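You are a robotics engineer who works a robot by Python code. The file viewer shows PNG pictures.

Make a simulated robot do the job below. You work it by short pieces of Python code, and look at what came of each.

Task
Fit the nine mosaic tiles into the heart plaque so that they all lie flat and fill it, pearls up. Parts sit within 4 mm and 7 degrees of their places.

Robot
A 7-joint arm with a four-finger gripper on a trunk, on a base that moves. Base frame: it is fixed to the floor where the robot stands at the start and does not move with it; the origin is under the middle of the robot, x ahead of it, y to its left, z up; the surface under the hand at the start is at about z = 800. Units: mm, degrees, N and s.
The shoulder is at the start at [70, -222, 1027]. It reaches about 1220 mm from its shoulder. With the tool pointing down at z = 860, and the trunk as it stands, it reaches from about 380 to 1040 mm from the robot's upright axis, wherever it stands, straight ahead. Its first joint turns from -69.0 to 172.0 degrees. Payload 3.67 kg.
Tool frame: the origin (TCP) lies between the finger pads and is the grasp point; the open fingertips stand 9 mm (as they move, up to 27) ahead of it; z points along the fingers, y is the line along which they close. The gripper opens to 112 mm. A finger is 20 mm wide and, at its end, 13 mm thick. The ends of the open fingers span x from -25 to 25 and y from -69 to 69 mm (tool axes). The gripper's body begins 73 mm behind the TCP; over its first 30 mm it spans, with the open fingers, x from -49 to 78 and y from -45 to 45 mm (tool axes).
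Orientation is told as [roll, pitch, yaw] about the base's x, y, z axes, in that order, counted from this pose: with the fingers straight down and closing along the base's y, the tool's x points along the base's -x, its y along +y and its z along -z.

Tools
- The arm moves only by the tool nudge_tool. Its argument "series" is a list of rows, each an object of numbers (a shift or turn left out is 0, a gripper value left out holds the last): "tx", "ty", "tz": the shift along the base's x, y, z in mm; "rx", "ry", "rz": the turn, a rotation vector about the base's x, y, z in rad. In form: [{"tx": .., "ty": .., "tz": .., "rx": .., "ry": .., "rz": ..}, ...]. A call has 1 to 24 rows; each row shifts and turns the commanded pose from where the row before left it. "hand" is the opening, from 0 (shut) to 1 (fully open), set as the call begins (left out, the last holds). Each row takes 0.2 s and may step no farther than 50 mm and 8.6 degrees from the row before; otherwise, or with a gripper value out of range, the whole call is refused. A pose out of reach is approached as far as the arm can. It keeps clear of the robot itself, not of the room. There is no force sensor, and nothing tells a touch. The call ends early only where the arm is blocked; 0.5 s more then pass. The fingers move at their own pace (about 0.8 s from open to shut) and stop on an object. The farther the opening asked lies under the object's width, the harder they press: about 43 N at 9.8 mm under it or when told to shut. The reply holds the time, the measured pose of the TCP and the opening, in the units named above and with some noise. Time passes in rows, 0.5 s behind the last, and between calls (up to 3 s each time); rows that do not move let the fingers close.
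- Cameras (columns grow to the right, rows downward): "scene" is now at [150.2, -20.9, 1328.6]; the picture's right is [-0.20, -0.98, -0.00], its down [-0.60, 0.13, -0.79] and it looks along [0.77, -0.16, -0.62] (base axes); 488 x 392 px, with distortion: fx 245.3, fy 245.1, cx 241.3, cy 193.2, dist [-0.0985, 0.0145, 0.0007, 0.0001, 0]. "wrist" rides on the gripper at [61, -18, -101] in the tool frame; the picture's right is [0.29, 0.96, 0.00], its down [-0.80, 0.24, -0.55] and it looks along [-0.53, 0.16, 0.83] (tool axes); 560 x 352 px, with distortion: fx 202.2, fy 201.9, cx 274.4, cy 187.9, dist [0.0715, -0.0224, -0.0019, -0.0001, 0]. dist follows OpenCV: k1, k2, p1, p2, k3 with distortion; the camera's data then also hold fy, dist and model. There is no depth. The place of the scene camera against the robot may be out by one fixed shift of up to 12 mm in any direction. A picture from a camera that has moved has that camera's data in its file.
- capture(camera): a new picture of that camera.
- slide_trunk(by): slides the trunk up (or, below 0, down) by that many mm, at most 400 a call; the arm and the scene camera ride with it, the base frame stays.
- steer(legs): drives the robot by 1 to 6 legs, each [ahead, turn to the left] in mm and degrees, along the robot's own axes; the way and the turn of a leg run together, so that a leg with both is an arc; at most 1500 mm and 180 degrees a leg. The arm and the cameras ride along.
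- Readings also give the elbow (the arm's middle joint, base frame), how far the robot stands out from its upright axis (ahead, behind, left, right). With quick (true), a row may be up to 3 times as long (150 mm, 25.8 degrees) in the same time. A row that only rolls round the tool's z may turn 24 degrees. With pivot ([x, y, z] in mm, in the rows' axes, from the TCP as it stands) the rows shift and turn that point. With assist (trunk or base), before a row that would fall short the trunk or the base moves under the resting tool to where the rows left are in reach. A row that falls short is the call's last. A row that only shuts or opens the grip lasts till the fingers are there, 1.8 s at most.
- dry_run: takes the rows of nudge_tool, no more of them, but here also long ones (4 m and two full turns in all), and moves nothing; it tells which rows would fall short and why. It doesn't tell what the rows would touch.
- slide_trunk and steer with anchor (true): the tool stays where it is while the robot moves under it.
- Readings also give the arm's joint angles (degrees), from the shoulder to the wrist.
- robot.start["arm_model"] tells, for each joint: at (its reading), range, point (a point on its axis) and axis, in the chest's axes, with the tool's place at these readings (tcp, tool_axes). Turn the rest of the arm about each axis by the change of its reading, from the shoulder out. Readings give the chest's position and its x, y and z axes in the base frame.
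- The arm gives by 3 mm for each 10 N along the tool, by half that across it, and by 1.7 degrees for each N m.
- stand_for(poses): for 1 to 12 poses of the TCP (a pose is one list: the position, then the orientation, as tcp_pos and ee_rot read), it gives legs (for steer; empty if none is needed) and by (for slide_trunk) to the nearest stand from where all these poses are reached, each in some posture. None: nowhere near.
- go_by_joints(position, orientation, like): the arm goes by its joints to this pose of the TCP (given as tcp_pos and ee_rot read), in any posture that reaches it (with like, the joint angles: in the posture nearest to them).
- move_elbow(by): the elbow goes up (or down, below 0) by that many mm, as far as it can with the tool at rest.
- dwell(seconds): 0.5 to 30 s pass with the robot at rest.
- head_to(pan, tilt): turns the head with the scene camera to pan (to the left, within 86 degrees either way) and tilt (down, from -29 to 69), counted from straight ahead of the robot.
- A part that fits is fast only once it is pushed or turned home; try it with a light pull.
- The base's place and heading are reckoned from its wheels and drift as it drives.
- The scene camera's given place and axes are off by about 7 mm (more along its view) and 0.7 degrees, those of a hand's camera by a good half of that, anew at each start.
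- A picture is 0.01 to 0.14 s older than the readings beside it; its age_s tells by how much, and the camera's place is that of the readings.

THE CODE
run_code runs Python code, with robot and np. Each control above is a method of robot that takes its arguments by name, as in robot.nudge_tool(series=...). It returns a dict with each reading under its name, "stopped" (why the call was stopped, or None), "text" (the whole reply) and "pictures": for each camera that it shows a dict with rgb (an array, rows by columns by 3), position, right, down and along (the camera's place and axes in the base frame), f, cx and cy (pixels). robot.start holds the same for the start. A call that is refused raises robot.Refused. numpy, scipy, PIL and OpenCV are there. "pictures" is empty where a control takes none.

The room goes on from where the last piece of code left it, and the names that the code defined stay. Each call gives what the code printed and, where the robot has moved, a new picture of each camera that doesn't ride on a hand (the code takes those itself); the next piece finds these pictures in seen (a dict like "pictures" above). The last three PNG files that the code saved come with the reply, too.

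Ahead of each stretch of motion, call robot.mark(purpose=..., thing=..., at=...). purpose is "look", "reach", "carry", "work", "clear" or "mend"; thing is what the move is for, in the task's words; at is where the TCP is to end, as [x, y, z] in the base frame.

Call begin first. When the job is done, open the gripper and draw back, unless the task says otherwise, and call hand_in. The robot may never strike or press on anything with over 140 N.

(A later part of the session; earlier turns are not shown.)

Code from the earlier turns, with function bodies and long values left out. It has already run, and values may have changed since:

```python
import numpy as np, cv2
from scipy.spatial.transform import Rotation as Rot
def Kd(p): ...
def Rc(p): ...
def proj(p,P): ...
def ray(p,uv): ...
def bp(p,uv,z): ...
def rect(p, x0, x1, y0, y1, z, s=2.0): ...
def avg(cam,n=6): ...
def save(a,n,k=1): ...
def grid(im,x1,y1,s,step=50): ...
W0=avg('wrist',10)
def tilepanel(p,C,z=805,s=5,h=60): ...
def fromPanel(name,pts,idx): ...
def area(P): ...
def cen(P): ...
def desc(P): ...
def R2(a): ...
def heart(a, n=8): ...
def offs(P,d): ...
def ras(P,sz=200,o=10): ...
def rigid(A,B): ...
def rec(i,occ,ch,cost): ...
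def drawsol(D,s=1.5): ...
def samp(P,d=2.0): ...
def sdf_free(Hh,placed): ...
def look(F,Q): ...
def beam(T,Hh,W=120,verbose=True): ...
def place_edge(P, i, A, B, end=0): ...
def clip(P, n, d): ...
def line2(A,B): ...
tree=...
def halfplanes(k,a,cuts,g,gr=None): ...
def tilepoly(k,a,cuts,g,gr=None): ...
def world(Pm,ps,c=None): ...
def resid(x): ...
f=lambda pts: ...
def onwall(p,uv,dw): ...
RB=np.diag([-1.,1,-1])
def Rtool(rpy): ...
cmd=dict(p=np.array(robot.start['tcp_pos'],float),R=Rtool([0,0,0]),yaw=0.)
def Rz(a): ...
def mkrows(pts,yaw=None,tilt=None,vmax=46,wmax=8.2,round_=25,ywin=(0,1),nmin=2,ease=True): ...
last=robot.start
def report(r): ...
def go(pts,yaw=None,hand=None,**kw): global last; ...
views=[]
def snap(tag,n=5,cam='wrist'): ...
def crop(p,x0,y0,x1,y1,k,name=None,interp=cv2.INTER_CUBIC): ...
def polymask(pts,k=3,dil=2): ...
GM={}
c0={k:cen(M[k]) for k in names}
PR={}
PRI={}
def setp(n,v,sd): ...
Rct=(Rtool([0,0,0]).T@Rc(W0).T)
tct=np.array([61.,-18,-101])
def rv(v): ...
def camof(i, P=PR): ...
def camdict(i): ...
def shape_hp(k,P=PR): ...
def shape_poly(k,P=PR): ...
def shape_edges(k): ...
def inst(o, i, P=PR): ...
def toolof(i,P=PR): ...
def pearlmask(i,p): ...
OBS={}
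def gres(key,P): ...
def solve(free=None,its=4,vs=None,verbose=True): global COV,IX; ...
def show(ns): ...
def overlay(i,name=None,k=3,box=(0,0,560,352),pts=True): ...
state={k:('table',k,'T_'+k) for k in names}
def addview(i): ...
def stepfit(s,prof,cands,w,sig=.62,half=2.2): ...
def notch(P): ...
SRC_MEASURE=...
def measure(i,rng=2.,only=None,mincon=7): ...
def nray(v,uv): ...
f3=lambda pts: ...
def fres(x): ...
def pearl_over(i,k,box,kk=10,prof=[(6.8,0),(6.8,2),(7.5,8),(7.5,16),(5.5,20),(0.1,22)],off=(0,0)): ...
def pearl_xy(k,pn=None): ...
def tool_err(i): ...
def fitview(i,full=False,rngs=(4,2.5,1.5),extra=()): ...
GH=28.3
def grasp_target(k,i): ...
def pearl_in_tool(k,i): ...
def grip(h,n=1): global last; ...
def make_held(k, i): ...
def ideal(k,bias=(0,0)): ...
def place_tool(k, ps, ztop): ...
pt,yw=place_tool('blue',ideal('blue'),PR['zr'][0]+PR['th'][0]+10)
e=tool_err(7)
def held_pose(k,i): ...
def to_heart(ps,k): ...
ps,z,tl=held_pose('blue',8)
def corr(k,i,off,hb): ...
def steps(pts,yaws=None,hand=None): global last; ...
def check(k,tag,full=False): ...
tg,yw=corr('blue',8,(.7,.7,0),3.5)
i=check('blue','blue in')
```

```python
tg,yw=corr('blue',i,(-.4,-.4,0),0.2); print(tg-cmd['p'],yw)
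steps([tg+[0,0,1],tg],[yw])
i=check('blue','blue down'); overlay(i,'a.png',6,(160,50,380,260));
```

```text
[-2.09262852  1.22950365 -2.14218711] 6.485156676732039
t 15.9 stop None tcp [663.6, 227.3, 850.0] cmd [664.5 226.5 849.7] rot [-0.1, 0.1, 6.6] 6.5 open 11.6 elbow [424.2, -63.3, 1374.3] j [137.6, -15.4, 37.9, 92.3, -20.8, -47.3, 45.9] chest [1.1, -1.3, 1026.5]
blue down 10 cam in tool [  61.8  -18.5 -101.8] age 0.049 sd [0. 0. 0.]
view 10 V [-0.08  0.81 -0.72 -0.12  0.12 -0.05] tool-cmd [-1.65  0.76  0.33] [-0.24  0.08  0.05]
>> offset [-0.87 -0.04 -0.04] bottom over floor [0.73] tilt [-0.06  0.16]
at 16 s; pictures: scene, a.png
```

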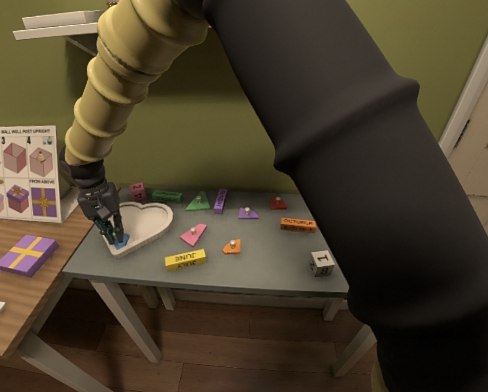

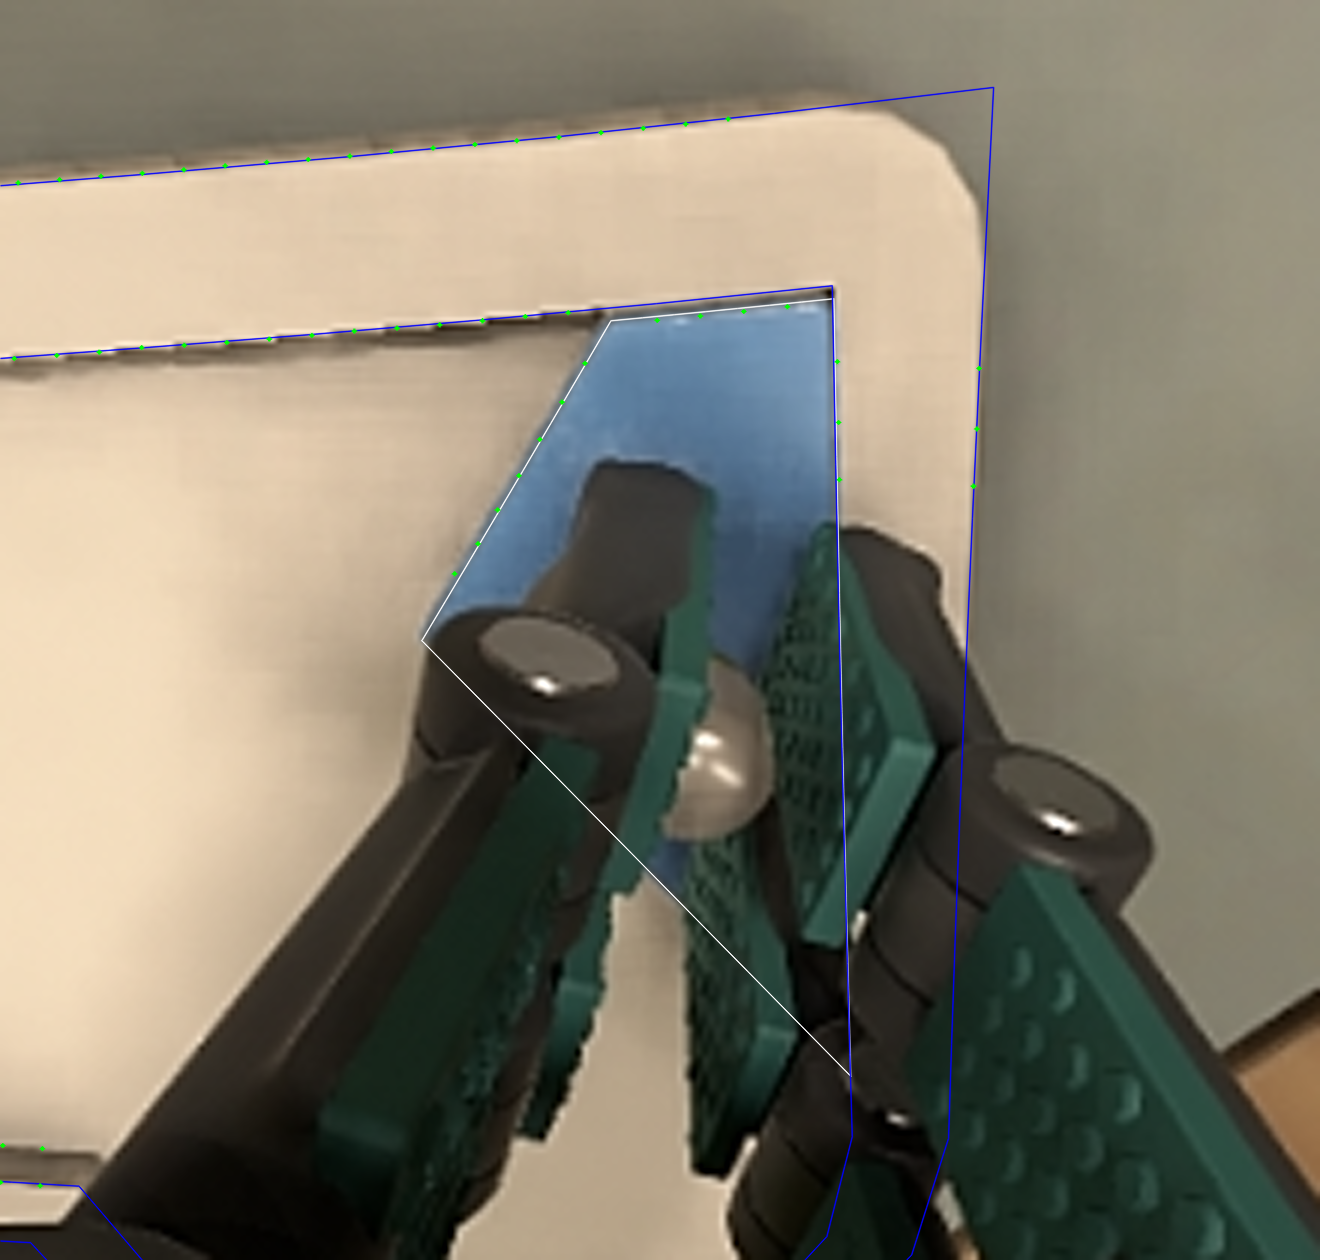

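```python
print(last['text'])
order=['blue','brown','yellow','pink','green','red','purple','teal','orange']
def vis_score(k,relyaw):
    # held tile at yaw relyaw in the flipped tool frame
    p=dict(W0); Rcam=RB@Rct@rv(PR['X'][3:]); p['position']=RB@(tct+Rct@PR['X'][:3]); p['right'],p['down'],p['along']=Rcam.T
    J=[]; c=cen(shape_poly(k)); m=cv2.dilate(GM[12],np.ones((5,5),np.uint8))
    for e,a,b,n in shape_edges(k):
        L=np.linalg.norm(b-a)
        if L<8: continue
        s=np.arange(3,L-3,4.); Q=(a-c+(b-a)*s[:,None]/L)@R2(relyaw).T; nn=R2(relyaw)@n
        uv=np.round(proj(p,np.c_[Q,np.full(len(Q),-27.5)])).astype(int)
        for q,u in zip(Q,uv):
            if 0<=u[0]<560 and 0<=u[1]<352 and not m[u[1],u[0]]: J.append([nn[0],nn[1],np.radians(q[0]*nn[1]-q[1]*nn[0])])
    J=np.array(J).reshape(-1,3); C=np.linalg.inv(J.T@J/.3**2+np.diag([1/.3**2,1/.3**2,1/2**2])); return len(J),np.sqrt(C[2,2])
for j,k in enumerate(order[1:],1):
    turn=(PR['hp'][2]-PR[state[k][2]][2]+180)%360-180; s=''
    for yw in range(-110,131,15):
        n,sg=vis_score(k,PR['hp'][2]-yw); me=ideal(k)[:2]; cl=99
        for k2 in order[:j]:
            q=np.abs(R2(-yw)@(ideal(k2)[:2]-me)); cl=min(cl,np.linalg.norm(np.clip(q-[25,27],0,None))-8)
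        s+=f' {yw}:{n}/{sg:.2f}/{cl:.0f}'
    print(k,'turn',round(turn),s)
```

```text
time: 15.9
tcp_pos: [663.6, 227.3, 850.0]
ee_rot: [-0.1, 0.1, 6.6]
opening: 11.6
joint angles: [137.6, -15.4, 37.9, 92.3, -20.8, -47.3, 45.9]
elbow: [424.2, -63.3, 1374.3]
joints allow a turn about the tool's z of: [0.0, -250.0]
trunk travel left (down, up): [-475.0, 365.0]
robot x, y, heading: [2.2, -2.3, 0.2]
stands out: [732.0, 280.0, 300.0, 304.0]
chest position: [1.1, -1.3, 1026.5]
chest axes: [[1.0, 0.0, -0.0002], [0.0, 1.0, 0.0001], [0.0002, -0.0001, 1.0]]
head pan, tilt: [-11.7, 38.1]
brown turn 100  -110:20/0.25/25 -95:21/0.25/30 -80:19/0.27/31 -65:15/0.34/28 -50:15/0.36/22 -35:13/0.39/20 -20:22/0.11/23 -5:26/0.10/28 10:27/0.11/29 25:26/0.11/26 40:22/0.11/21 55:18/0.26/20 70:21/0.24/25 85:20/0.26/30 100:17/0.29/31 115:18/0.28/28 130:16/0.30/22
yellow turn -163  -110:17/0.32/31 -95:20/0.27/34 -80:20/0.27/39 -65:20/0.27/40 -50:19/0.30/35 -35:15/0.42/31 -20:15/0.50/31 -5:18/0.20/36 10:21/0.20/41 25:20/0.19/42 40:19/0.20/37 55:23/0.19/32 70:20/0.25/31 85:18/0.33/34 100:14/0.38/39 115:16/0.25/40 130:17/0.20/35
pink turn 22  -110:20/0.20/15 -95:21/0.27/12 -80:21/0.27/7 -65:21/0.27/3 -50:21/0.27/8 -35:21/0.27/12 -20:20/0.27/13 -5:18/0.27/10 10:17/0.28/5 25:15/0.19/4 40:19/0.18/10 55:21/0.17/14 70:21/0.17/15 85:18/0.18/12 100:14/0.42/7 115:17/0.42/3 130:17/0.43/8
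green turn -95  -110:32/0.16/14 -95:32/0.16/13 -80:32/0.16/10 -65:37/0.12/5 -50:35/0.13/7 -35:33/0.13/13 -20:32/0.13/16 -5:35/0.13/15 10:30/0.14/12 25:27/0.14/6 40:21/0.30/6 55:22/0.28/11 70:19/0.28/14 85:27/0.11/13 100:34/0.11/10 115:35/0.11/5 130:34/0.11/7
red turn 106  -110:9/0.57/9 -95:9/0.59/11 -80:7/0.61/10 -65:7/0.61/6 -50:6/0.61/2 -35:11/0.26/6 -20:11/0.27/11 -5:8/0.31/13 10:9/0.38/12 25:7/0.61/8 40:7/0.56/2 55:10/0.34/4 70:10/0.34/9 85:10/0.36/11 100:8/0.61/10 115:9/0.70/6 130:5/0.75/2
purple turn -26  -110:4/0.79/3 -95:5/0.37/5 -80:6/0.35/11 -65:10/0.27/14 -50:8/0.39/14 -35:7/0.49/11 -20:9/0.49/5 -5:12/0.51/3 10:8/0.58/9 25:7/0.58/12 40:7/0.58/12 55:7/0.57/9 70:7/0.57/3 85:4/0.45/5 100:7/0.42/11 115:6/0.59/14 130:6/0.72/14
teal turn -94  -110:9/0.42/11 -95:6/0.63/14 -80:2/0.70/14 -65:2/1.67/11 -50:3/1.08/5 -35:5/0.58/4 -20:6/0.59/9 -5:6/1.09/12 10:8/0.77/12 25:7/0.77/9 40:4/0.82/3 55:4/0.85/5 70:4/1.12/11 85:3/1.58/14 100:2/1.23/14 115:2/0.95/11 130:7/0.51/5
orange turn -31  -110:3/1.00/11 -95:3/0.99/6 -80:4/0.94/1 -65:3/1.02/6 -50:2/1.66/9 -35:1/2.00/11 -20:2/1.68/9 -5:2/1.42/4 10:1/1.32/2 25:5/0.51/8 40:6/0.59/9 55:4/0.87/11 70:4/0.73/11 85:6/0.71/6 100:4/0.72/1 115:4/0.73/6 130:4/0.86/9
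at 16 s; pictures: none, as the robot has not moved
```

```python
def set_placed(k,i):
    ps,z,tl=held_pose(k,i); setp('P_'+k,ps,np.array([.5,.5,.5])); state[k]=('placed',k,'P_'+k)
def dry(pts,yaw=None,**kw):
    rows,_=mkrows(pts,yaw,**kw); 
    if len(rows)>24: 
        rows,_=mkrows(pts,yaw,**{**kw,'vmax':100,'wmax':18})
    t=robot.dry_run(series=rows)['text']; 
    if t!='every row is in reach': print('DRY',t)
    return t=='every row is in reach'
OPEN=0.27
def release(k,i,press=.5):
    robot.mark(purpose='clear',thing=k+' mosaic tile',at=[float(v) for v in cmd['p']+[0,0,55]])
    set_placed(k,i); grip(OPEN)
def hover_for(k,h=40): return np.r_[pearl_xy(k),PR['zt'][0]+PR['th'][0]+GH+h]+[1.2,-.8,0]
tg=hover_for('brown'); p0=cmd['p'].copy()
path=[p0+[0,0,62],tg+[12,40,32],tg]; kw=dict(yaw=-110,ywin=(.07,.95),round_=40)
if dry(path,**kw):
    release('blue',i)
    robot.mark(purpose='reach',thing='brown mosaic tile',at=[float(v) for v in tg-[0,0,40]])
    go(path,**kw)
    p=snap('over brown'); i=len(views)-1; addview(i); fitview(i,True,rngs=(6,4,2.5,1.5),extra=['T_brown','T_teal','T_yellow']); print(pearl_in_tool('brown',i)); overlay(i,'a.png')
```

```text
t 16.5 stop None tcp [663.8, 227.3, 849.8] cmd [664.5 226.5 849.7] rot [-0.1, 0.1, 6.6] 6.5 open 31.1 elbow [424.2, -63.3, 1374.3] j [137.6, -15.3, 37.9, 92.3, -20.8, -47.3, 45.9] chest [1.1, -1.3, 1026.5]
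18 rows t 20.6 stop None tcp [497.7, -387.6, 875.6] cmd [ 498.9 -387.8  877.3] rot [0.0, 0.2, -110.2] -110.0 open 31.1 elbow [262.5, -300.3, 1508.0] j [162.1, 7.1, -20.1, 133.4, -0.1, -27.5, 89.0] chest [1.1, -1.6, 1027.3]
over brown 11 cam in tool [  62.2  -20.5 -100.2] age 0.053 sd [0. 0. 0.]
n 1278 med|r| 0.24 out 0.0
n 1278 med|r| 0.24 out 0.0
view 11 V [-0.45 -0.09  0.76 -0.13  0.07  0.02] tool-cmd [-3.76  1.97 -1.62] [ 0.1   0.01 -0.19]
[ 0.41  3.09 67.26]
at 21 s; pictures: scene, a.png
```

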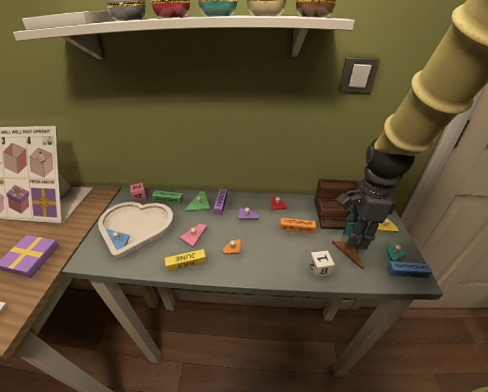

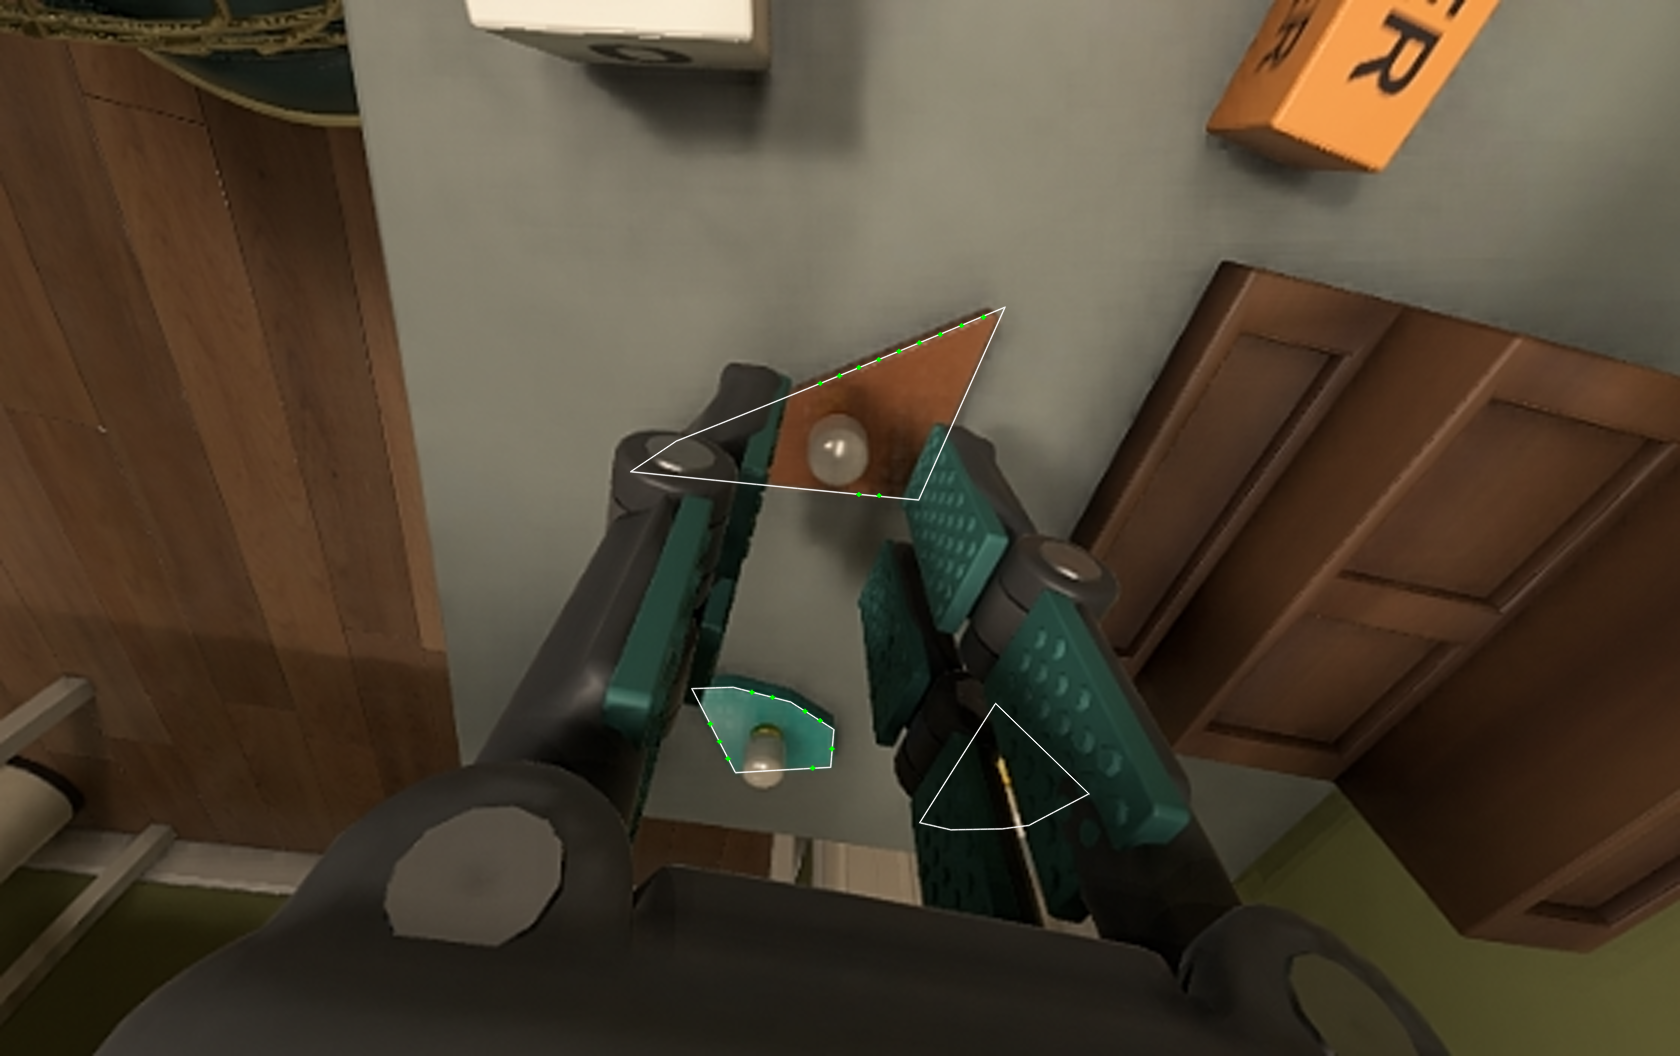

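```python
overlay(i,'b.png',8,(240,90,350,180))
tg=grasp_target('brown',i)+[-.3,0,0]; print(tg-cmd['p'])
steps([tg+[0,0,26],tg+[0,0,9],tg])
p=snap('at brown'); i=len(views)-1; addview(i); fitview(i,True); print(pearl_in_tool('brown',i)); overlay(i,'a.png',6,(170,70,400,260));
```

```text
[  2.733715    -0.59394593 -38.96438014]
t 21.6 stop None tcp [500.8, -388.6, 837.3] cmd [ 501.7 -388.4  838.3] rot [-0.1, 0.1, -110.1] -110.0 open 31.1 elbow [297.6, -309.5, 1488.9] j [157.5, 8.3, -19.5, 133.6, 0.5, -22.6, 88.6] chest [0.8, -1.6, 1027.3]
at brown 12 cam in tool [  62.   -18.7 -101.2] age 0.041 sd [0. 0. 0.]
n 1304 med|r| 0.24 out 0.0
n 1305 med|r| 0.24 out 0.0
view 12 V [-1.1   0.87  0.03  0.03  0.09 -0.05] tool-cmd [-2.68  1.65 -0.67] [ 0.01  0.22 -0.15]
[-0.08 -0.25 29.22]
at 22 s; pictures: scene, b.png, a.png
```

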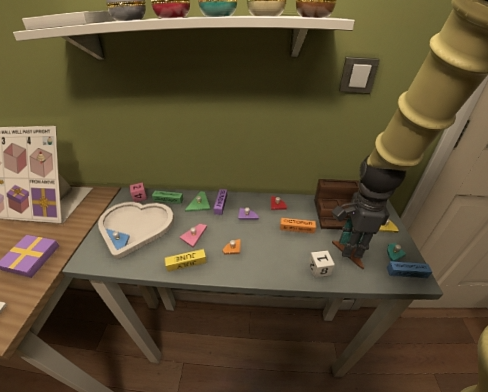

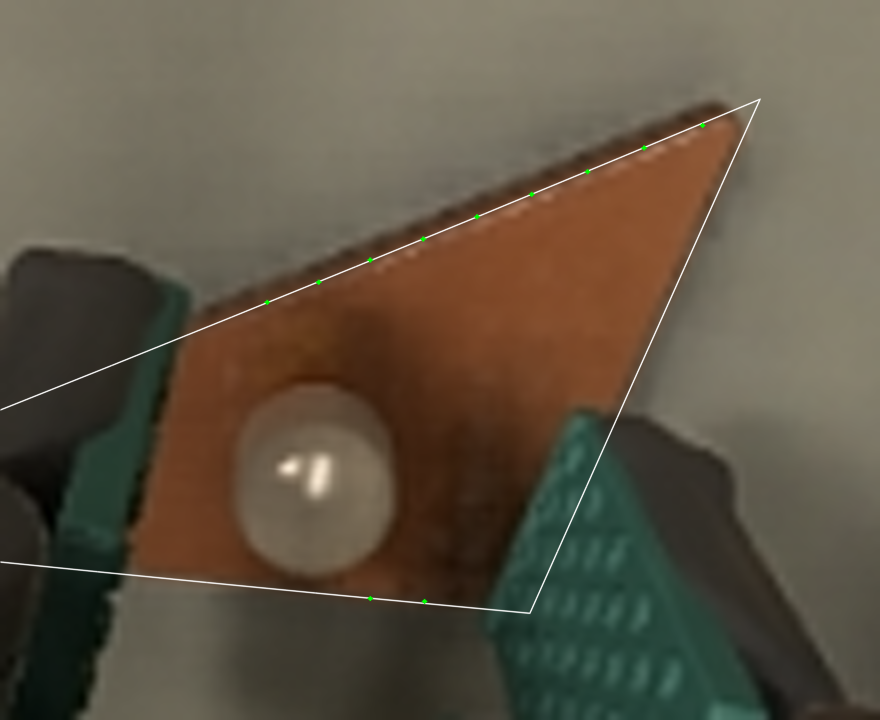

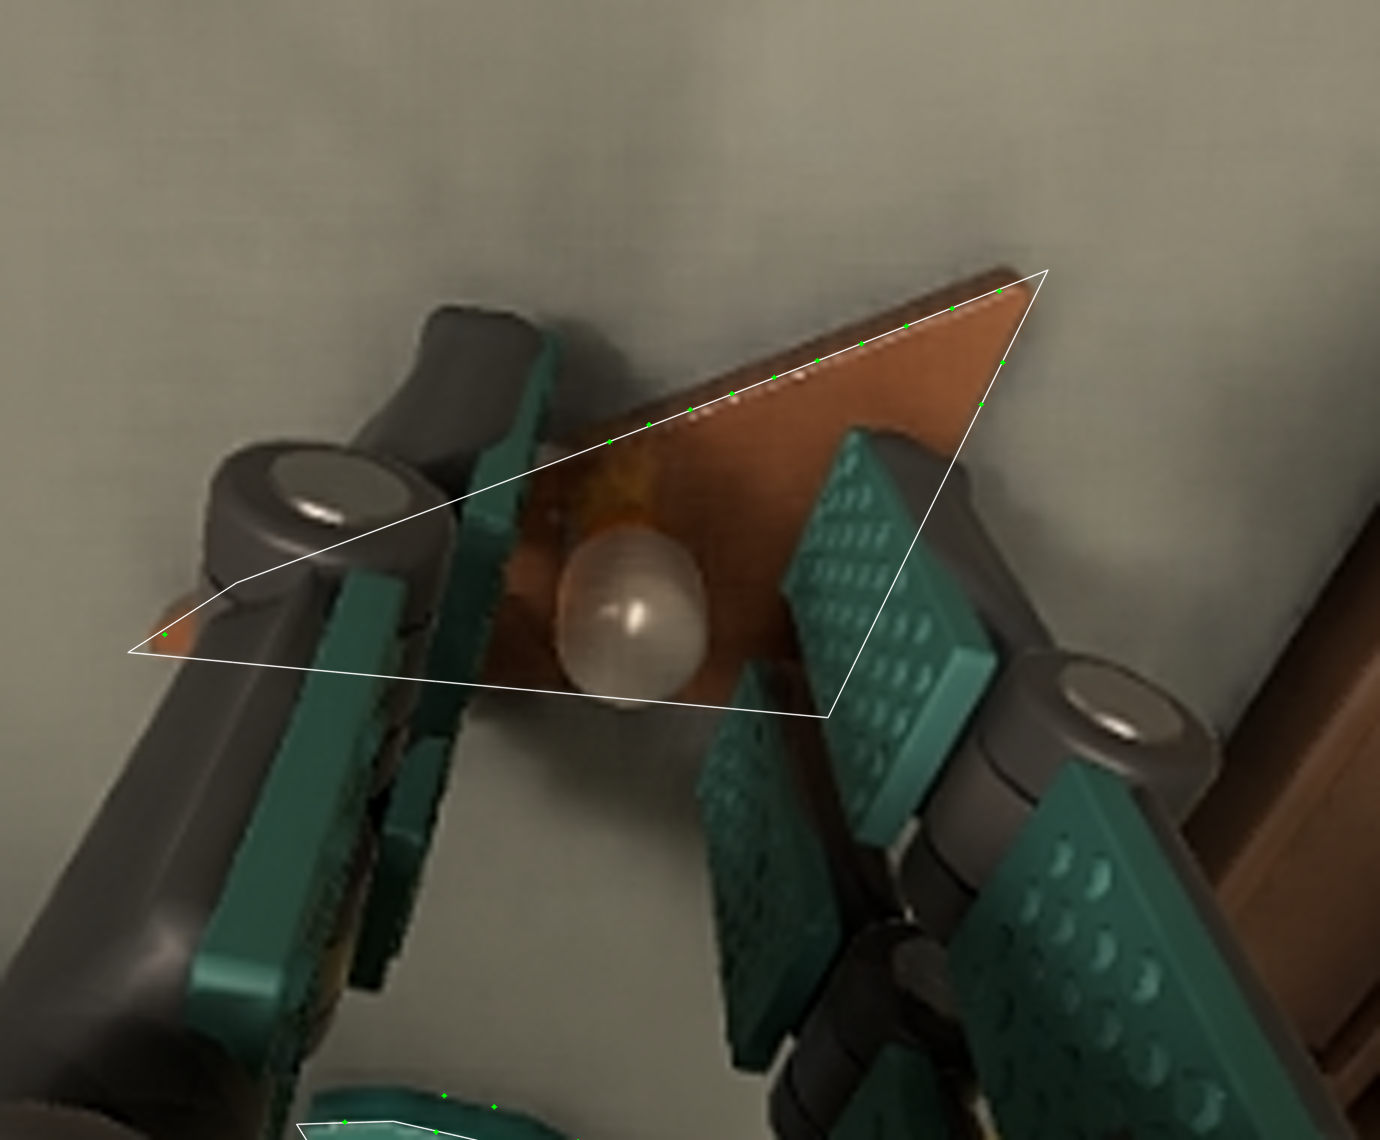

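```python
def close_on(k):
    grip(0.03); snap(k+' closed'); i=len(views)-1; addview(i); make_held(k,i); return i
EP=np.array([-1.8,.7,.3])   # where the hand ends up against the command, over the plaque
def carry(k,off,lift=70,over=38,hb=11,via=(),back=(0,0),ywin=(.08,.9),yawfix=0,**kw):
    ps=ideal(k,off); pt,yw=place_tool(k,ps,PR['zf'][0]+PR['th'][0]+hb); yw+=yawfix; tg=pt-EP
    p0=cmd['p'].copy(); d=(p0-tg)[:2]; d/=np.linalg.norm(d)
    path=[p0+[back[0],back[1],lift]]+list(via)+[tg+[0,0,over+18],tg+[0,0,8],tg]; kw=dict(yaw=yw+.1,ywin=ywin,round_=35,**kw)
    print('to',tg.round(1),round(yw,1))
    if not dry(path,**kw): return None
    robot.mark(purpose='carry',thing=k+' mosaic tile',at=[float(v) for v in pt-[0,0,hb]])
    rows,poses=mkrows(path[:-1],**kw)
    rows+= [dict(tx=0,ty=0,tz=-6.),dict(tx=0,ty=0,tz=-2.)]; poses+=[(poses[-1][0]-[0,0,6],)+poses[-1][1:],(tg,)+poses[-1][1:]]
    global last
    for j in range(0,len(rows),24):
        last=robot.nudge_tool(series=rows[j:j+24]); cmd['p'],cmd['R'],cmd['yaw']=poses[min(j+23,len(rows)-1)]
        if last['stopped']: print(last['text']); break
    print(len(rows),'rows',end=' '); report(last)
    return check(k,k+' over place',True)
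i=close_on('brown')
if 9<last['opening']<14:
    i=carry('brown',(1.2,1.2))
    overlay(i,'a.png'); overlay(i,'b.png',6,(160,50,400,260))
    print('blue',to_heart(PR['P_blue'],'blue')); show(['a','g','hp','zr','zf','wi','H_brown'])
```

```text
t 22.4 stop None tcp [500.8, -388.1, 838.5] cmd [ 501.7 -388.4  838.3] rot [-0.1, 0.1, -110.1] -110.0 open 12.1 elbow [298.1, -309.7, 1488.1] j [157.6, 8.3, -19.6, 133.5, 0.4, -22.7, 88.5] chest [1.0, -1.6, 1027.3]
brown closed 13 cam in tool [  61.7  -19.1 -101.1] age 0.045 sd [0. 0. 0.]
moved by [ 0.71 -0.73 -0.62] held [  3.54  -2.27 -30.06   0.15  -0.11 -51.68] pearl [1.16 0.68] n 17
to [670.3 162.9 862.6] -9.6
19 rows t 26.5 stop None tcp [668.9, 164.8, 863.4] cmd [670.3 162.9 862.6] rot [0.1, -0.2, -9.7] -9.5 open 11.4 elbow [405.6, -85.5, 1400.8] j [141.6, -12.8, 33.2, 97.7, -16.4, -44.5, 55.2] chest [1.1, -1.4, 1026.9]
brown over place 14 cam in tool [  61.6  -18.9 -101. ] age 0.046 sd [0. 0. 0.]
n 1511 med|r| 0.25 out 0.0
n 1508 med|r| 0.25 out 0.0
view 14 V [-0.41 -0.65  0.08  0.22  0.16  0.05] tool-cmd [-2.81  0.44  0.75] [ 0.05 -0.05 -0.19]
>> offset [1.28 0.61 0.17] bottom over floor [11.11] tilt [ 0.1  -0.19]
blue [-0.40946867  1.02127852 -0.33949284]
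a [117.53] +- [0.41]
g [0.45] +- [0.08]
hp [618.64 221.68 -61.18] +- [0.51 0.45 0.09]
zr [821.56] +- [0.79]
zf [815.07] +- [0.8]
wi [0.5] +- [0.26]
H_brown [  3.6   -2.38 -30.06   0.07  -0.12 -51.36] +- [0.37 0.34 0.25 0.39 0.4  0.46]
at 26 s; pictures: scene, a.png, b.png
```

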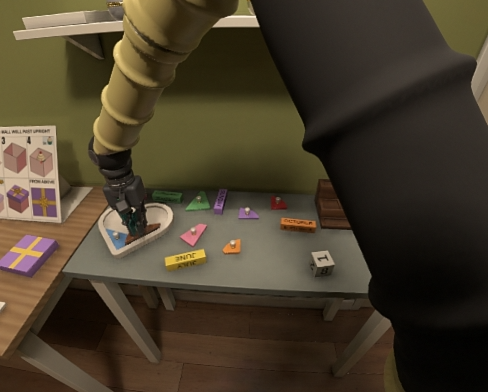

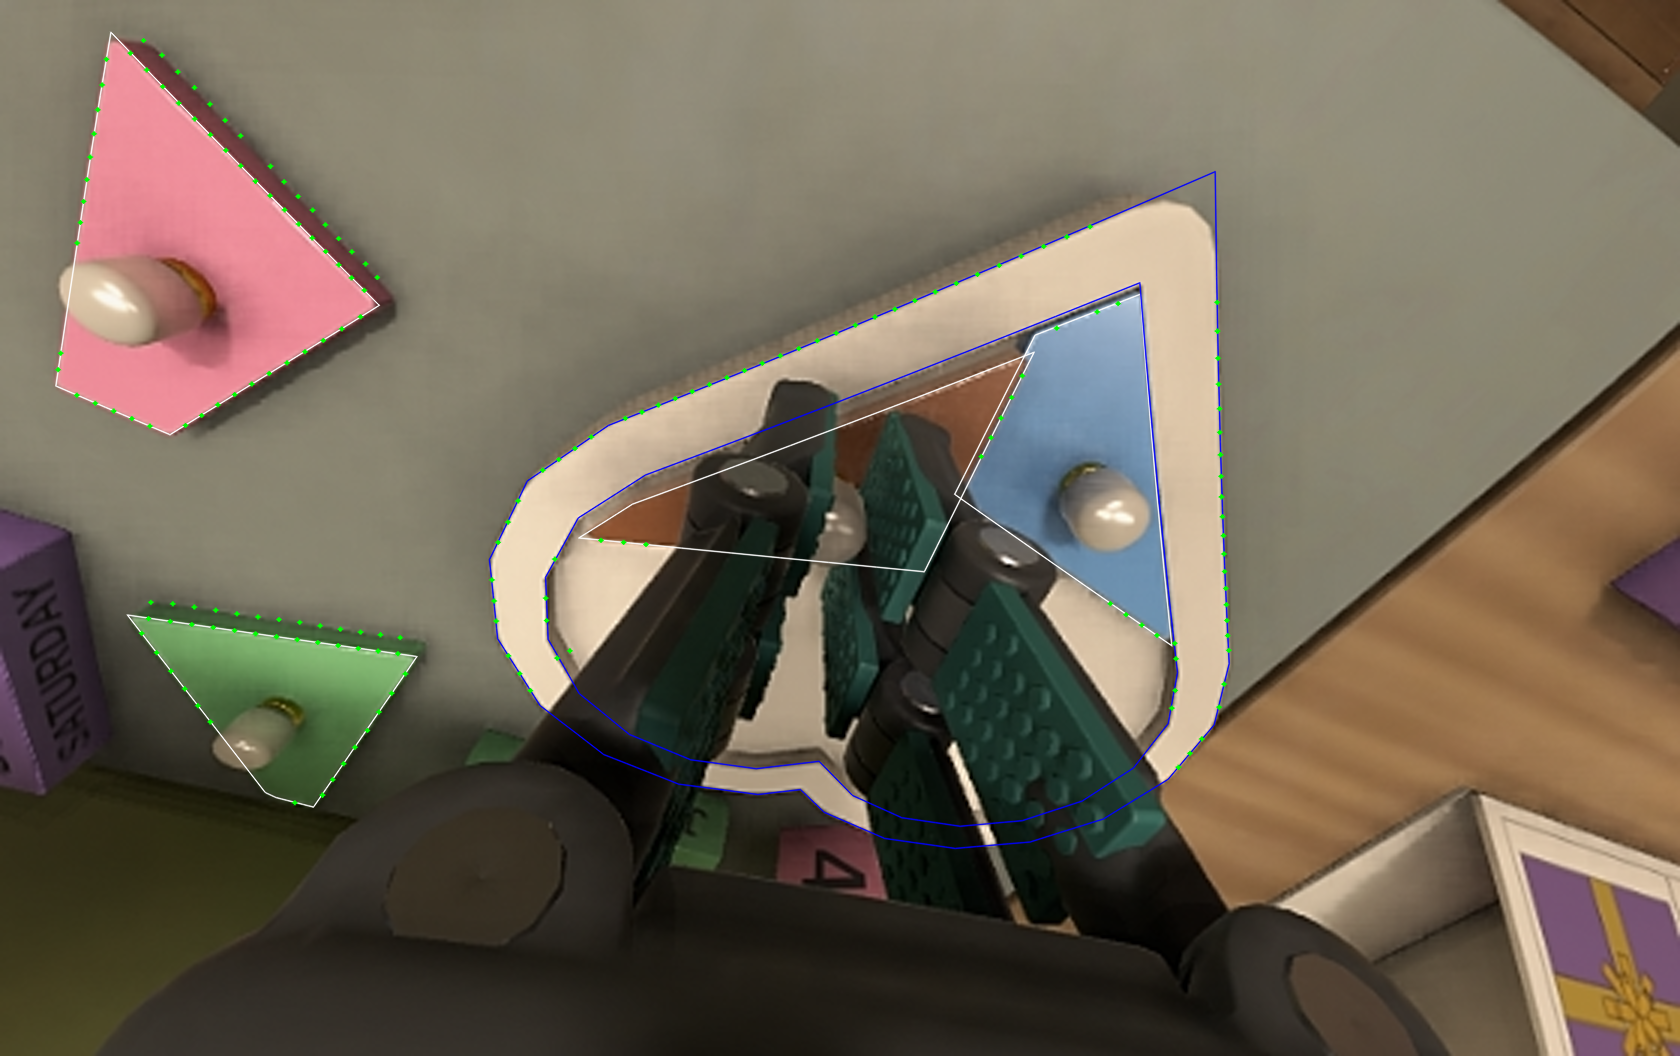

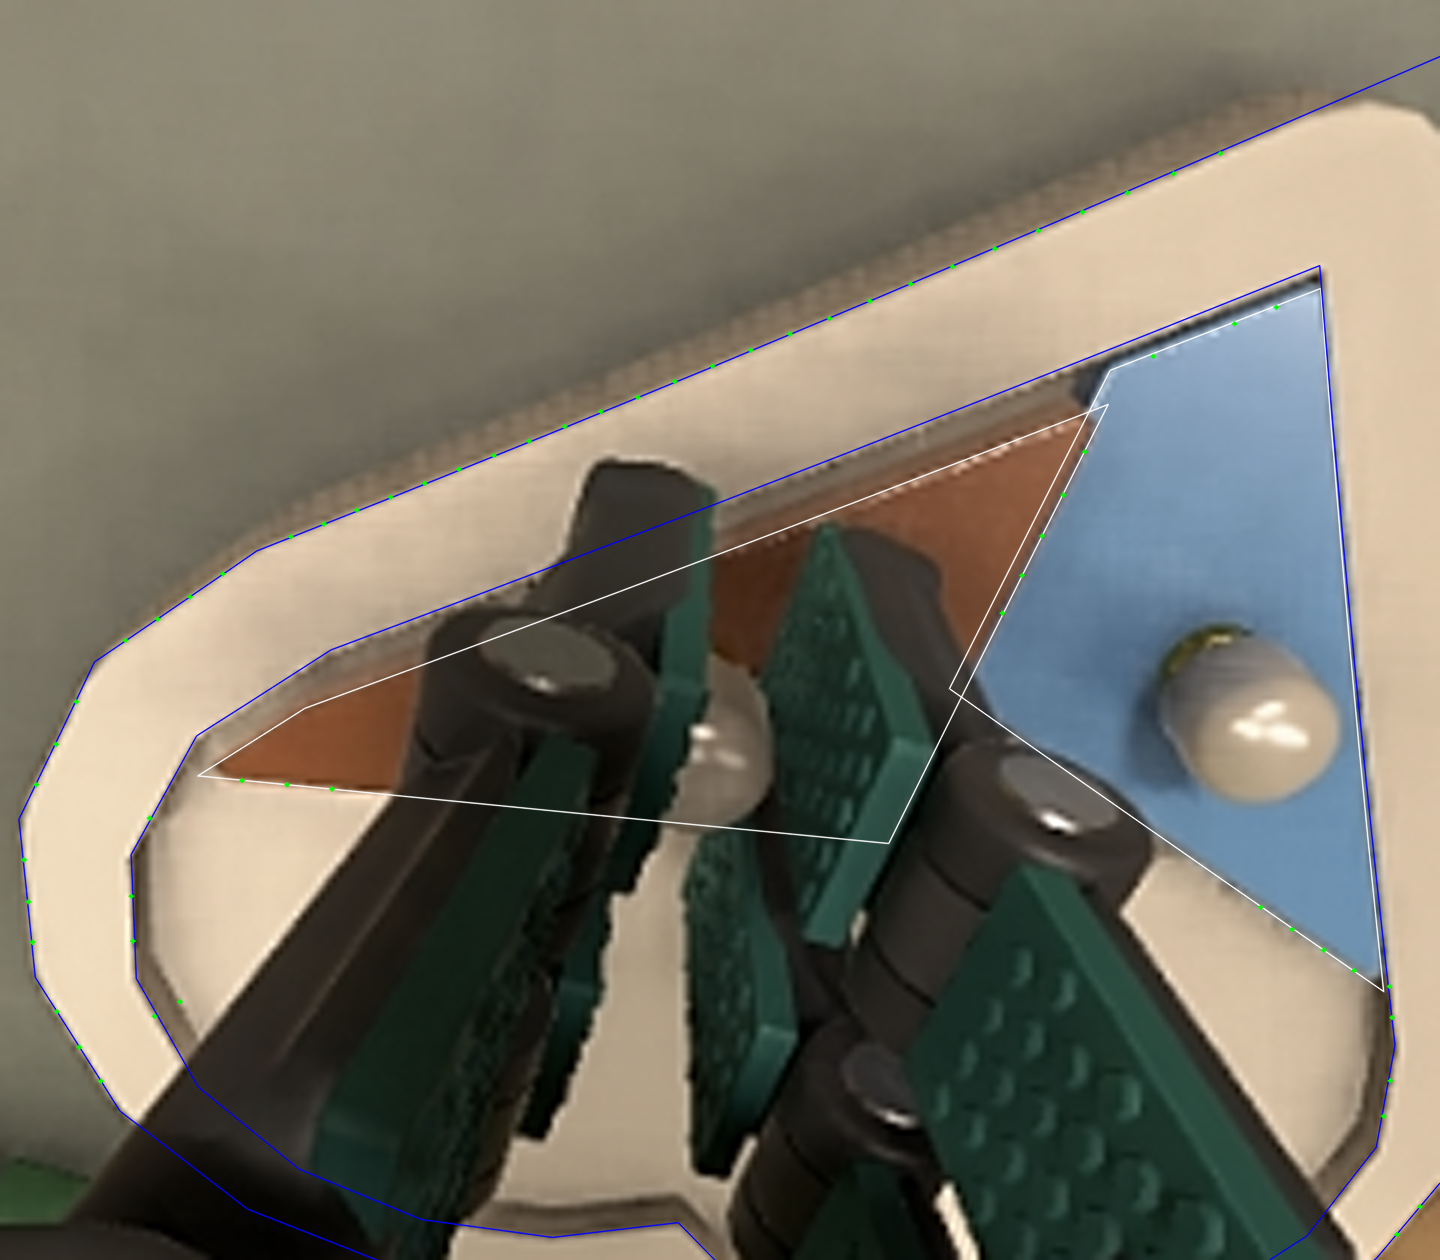

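```python
exec(SRC_MEASURE.replace("if o[0]=='placed' and e<9: near=True","if o[0]=='placed' and e<(9 if tree[o[1]][0][1]<0 else 10): near=True"))
_inst0=inst
def inst(o,i,P=PR):
    if o[0]=='placed':   # (kind,name,offset param,plaque param)
        k=o[1]; x=P[o[2]]; h=P[o[3]]; xy=h[:2]+R2(h[2])@(c0[k]+x[:2])
        return Rz(h[2]+x[2]),np.array([xy[0],xy[1],P['zf'][0]+P['th'][0]]),P['th'][0],['a','g','th','zf',o[2],o[3]]+[f'c{c}' for c,s in tree[k]]
    return _inst0(o,i,P)
def relabel(fn):
    for v in views:
        if 'objs' in v: v['objs']=[fn(o) for o in v['objs']]
    for (j,o) in list(OBS):
        o2=fn(o)
        if o2!=o: OBS[(j,o2)]=OBS.pop((j,o))
setp('P_blue',[-.7,.5,0],np.array([.4,.4,.4])); state['blue']=('placed','blue','P_blue','hp')
relabel(lambda o:state['blue'] if o[0]=='placed' else o)
def set_placed(k,i):
    ps,z,tl=held_pose(k,i); setp('P_'+k,to_heart(ps,k),np.array([.45,.45,.45])); state[k]=('placed',k,'P_'+k,'hp')
NEP=[0]
def epoch(sd=(.8,.8,.3),sdt=.3):
    NEP[0]+=1; ns=['hp']+[o[2] for o in state.values() if o[0]=='placed']; mp={}
    for n in ns:
        a=f'{n}@{NEP[0]}'; mp[n]=a; PR[a]=PR[n].copy(); PRI[a]=PRI[n]
        setp(n,PR[n],np.array(sd) if n=='hp' else np.array([sdt]*3))
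    relabel(lambda o:o[:2]+tuple(mp.get(n,n) for n in o[2:]))
def hpoly(k,off): return shape_poly(k)@R2(off[2]).T+c0[k]+off[:2]
def sep(A,B):
    best=-1e9
    for P,Q in ((A,B),(B,A)):
        E=np.roll(P,-1,0)-P; L=np.linalg.norm(E,axis=1); Nn=np.c_[E[:,1],-E[:,0]]/L[:,None]
        best=max(best,((Q@Nn.T).min(0)-(Nn*P).sum(1)).max())
    return best
def rimgaps(k,A):
    hp=shape_hp('in'); idx=list(range(0,9)) if tree[k][0][1]<0 else list(range(9,18))+[0]
    d=(hp[idx,2]-A@hp[idx,:2].T).min(0); out={f'r{j}':x for j,x in zip(idx,d) if x<4}
    return out
def gaps(k,off,others=None):
    A=hpoly(k,np.array(off,float)); g=rimgaps(k,A)
    others={k2:PR[o[2]] for k2,o in state.items() if o[0]=='placed' and k2!=k} if others is None else others
    for k2,o2 in others.items():
        s=sep(A,hpoly(k2,o2))
        if s<5: g[k2]=s
    return {a:round(float(b),2) for a,b in g.items()}
measure(14,1.5); solve(its=2); print(PR['P_blue'],gaps('blue',PR['P_blue']))
off=to_heart(held_pose('brown',14)[0],'brown'); print(off,gaps('brown',off))
for o in [(0,0,0),(-1,-.5,0),(-1.5,-.5,0),(.3,.8,0)]: print(o,gaps('brown',o))
print([ (j,tool_err(j)[0].round(1)) for j in range(len(views))])
```

```text
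n 1505 med|r| 0.25 out 0.0
[-0.48487465  0.63832765 -0.19850879] {'r16': 3.29, 'r17': 0.44, 'r0': 1.69}
[1.14028539 0.31421575 0.26577008] {'r0': 1.12, 'r1': 1.31, 'r2': 2.92, 'blue': 2.28}
(0, 0, 0) {'r0': 1.06, 'r1': 1.06, 'r2': 3.1, 'blue': 1.56}
(-1, -0.5, 0) {'r0': 0.56, 'r1': 0.76, 'r2': 3.24, 'blue': 1.1}
(-1.5, -0.5, 0) {'r0': 0.56, 'r1': 0.86, 'r2': 3.52, 'blue': 0.71}
(0.3, 0.8, 0) {'r0': 1.86, 'r1': 1.79, 'r2': 3.6, 'blue': 1.28}
[(0, array([-2. ,  0.7,  1.1])), (1, array([-1.3,  1.9,  0.7])), (2, array([-2.6,  1.1,  0.6])), (3, array([-1.8,  1.8,  1.1])), (4, array([-0.6,  0.5,  1.1])), (5, array([-0.7,  0.7, -0.6])), (6, array([-0.1,  1.4, -0. ])), (7, array([-0.1,  1.4,  0.7])), (8, array([-2.5,  0.9,  1.2])), (9, array([-1.9,  0.2, -0. ])), (10, array([-1.8,  0.8,  0.5])), (11, array([-3.4,  1.6, -1.7])), (12, array([-2.6,  1.6, -0.6])), (13, array([-2.4,  2.2,  0.1])), (14, array([-2.5,  0.5,  0.7]))]
at 26 s; pictures: none, as the robot has not moved
```

```python
def seat(k,i,entry,snug,hb=.2):
    a,ya=corr(k,i,entry,3.); b,yb=corr(k,i,snug,hb); print('entry',gaps(k,entry),'snug',gaps(k,snug))
    steps([a+[0,0,5.5],a+[0,0,3],a,(a+b)/2-[0,0,.5],b],[ya,ya,ya,(ya+yb)/2,yb])
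    i=check(k,k+' down'); off=to_heart(held_pose(k,i)[0],k); print(gaps(k,off)); return i
i=seat('brown',14,(.5,.7,0),(-1.2,-.4,0))
overlay(i,'a.png',6,(160,50,400,260)); crop(views[i],160,50,400,260,6,'b.png');
```

```text
entry {'r0': 1.76, 'r1': 1.65, 'r2': 3.4, 'blue': 1.5} snug {'r0': 0.66, 'r1': 0.9, 'r2': 3.43, 'blue': 0.88}
t 27.6 stop None tcp [667.5, 164.6, 851.6] cmd [668.5 164.6 851.5] rot [0.1, -0.2, -9.7] -9.7 open 11.4 elbow [410.3, -86.7, 1394.0] j [140.6, -12.9, 33.4, 97.8, -17.5, -43.7, 56.2] chest [1.0, -1.3, 1026.6]
brown down 15 cam in tool [  61.9  -17.8 -101.6] age 0.035 sd [0. 0. 0.]
view 15 V [0.29 0.19 0.36 0.19 0.14 0.09] tool-cmd [-1.82  0.45  0.97] [ 0.01 -0.08  0.05]
>> offset [-0.8   0.18  0.24] bottom over floor [0.44] tilt [ 0.05 -0.21]
{'r0': 1.01, 'r1': 1.54, 'r2': 3.86, 'blue': 0.85}
at 28 s; pictures: scene, a.png, b.png
```

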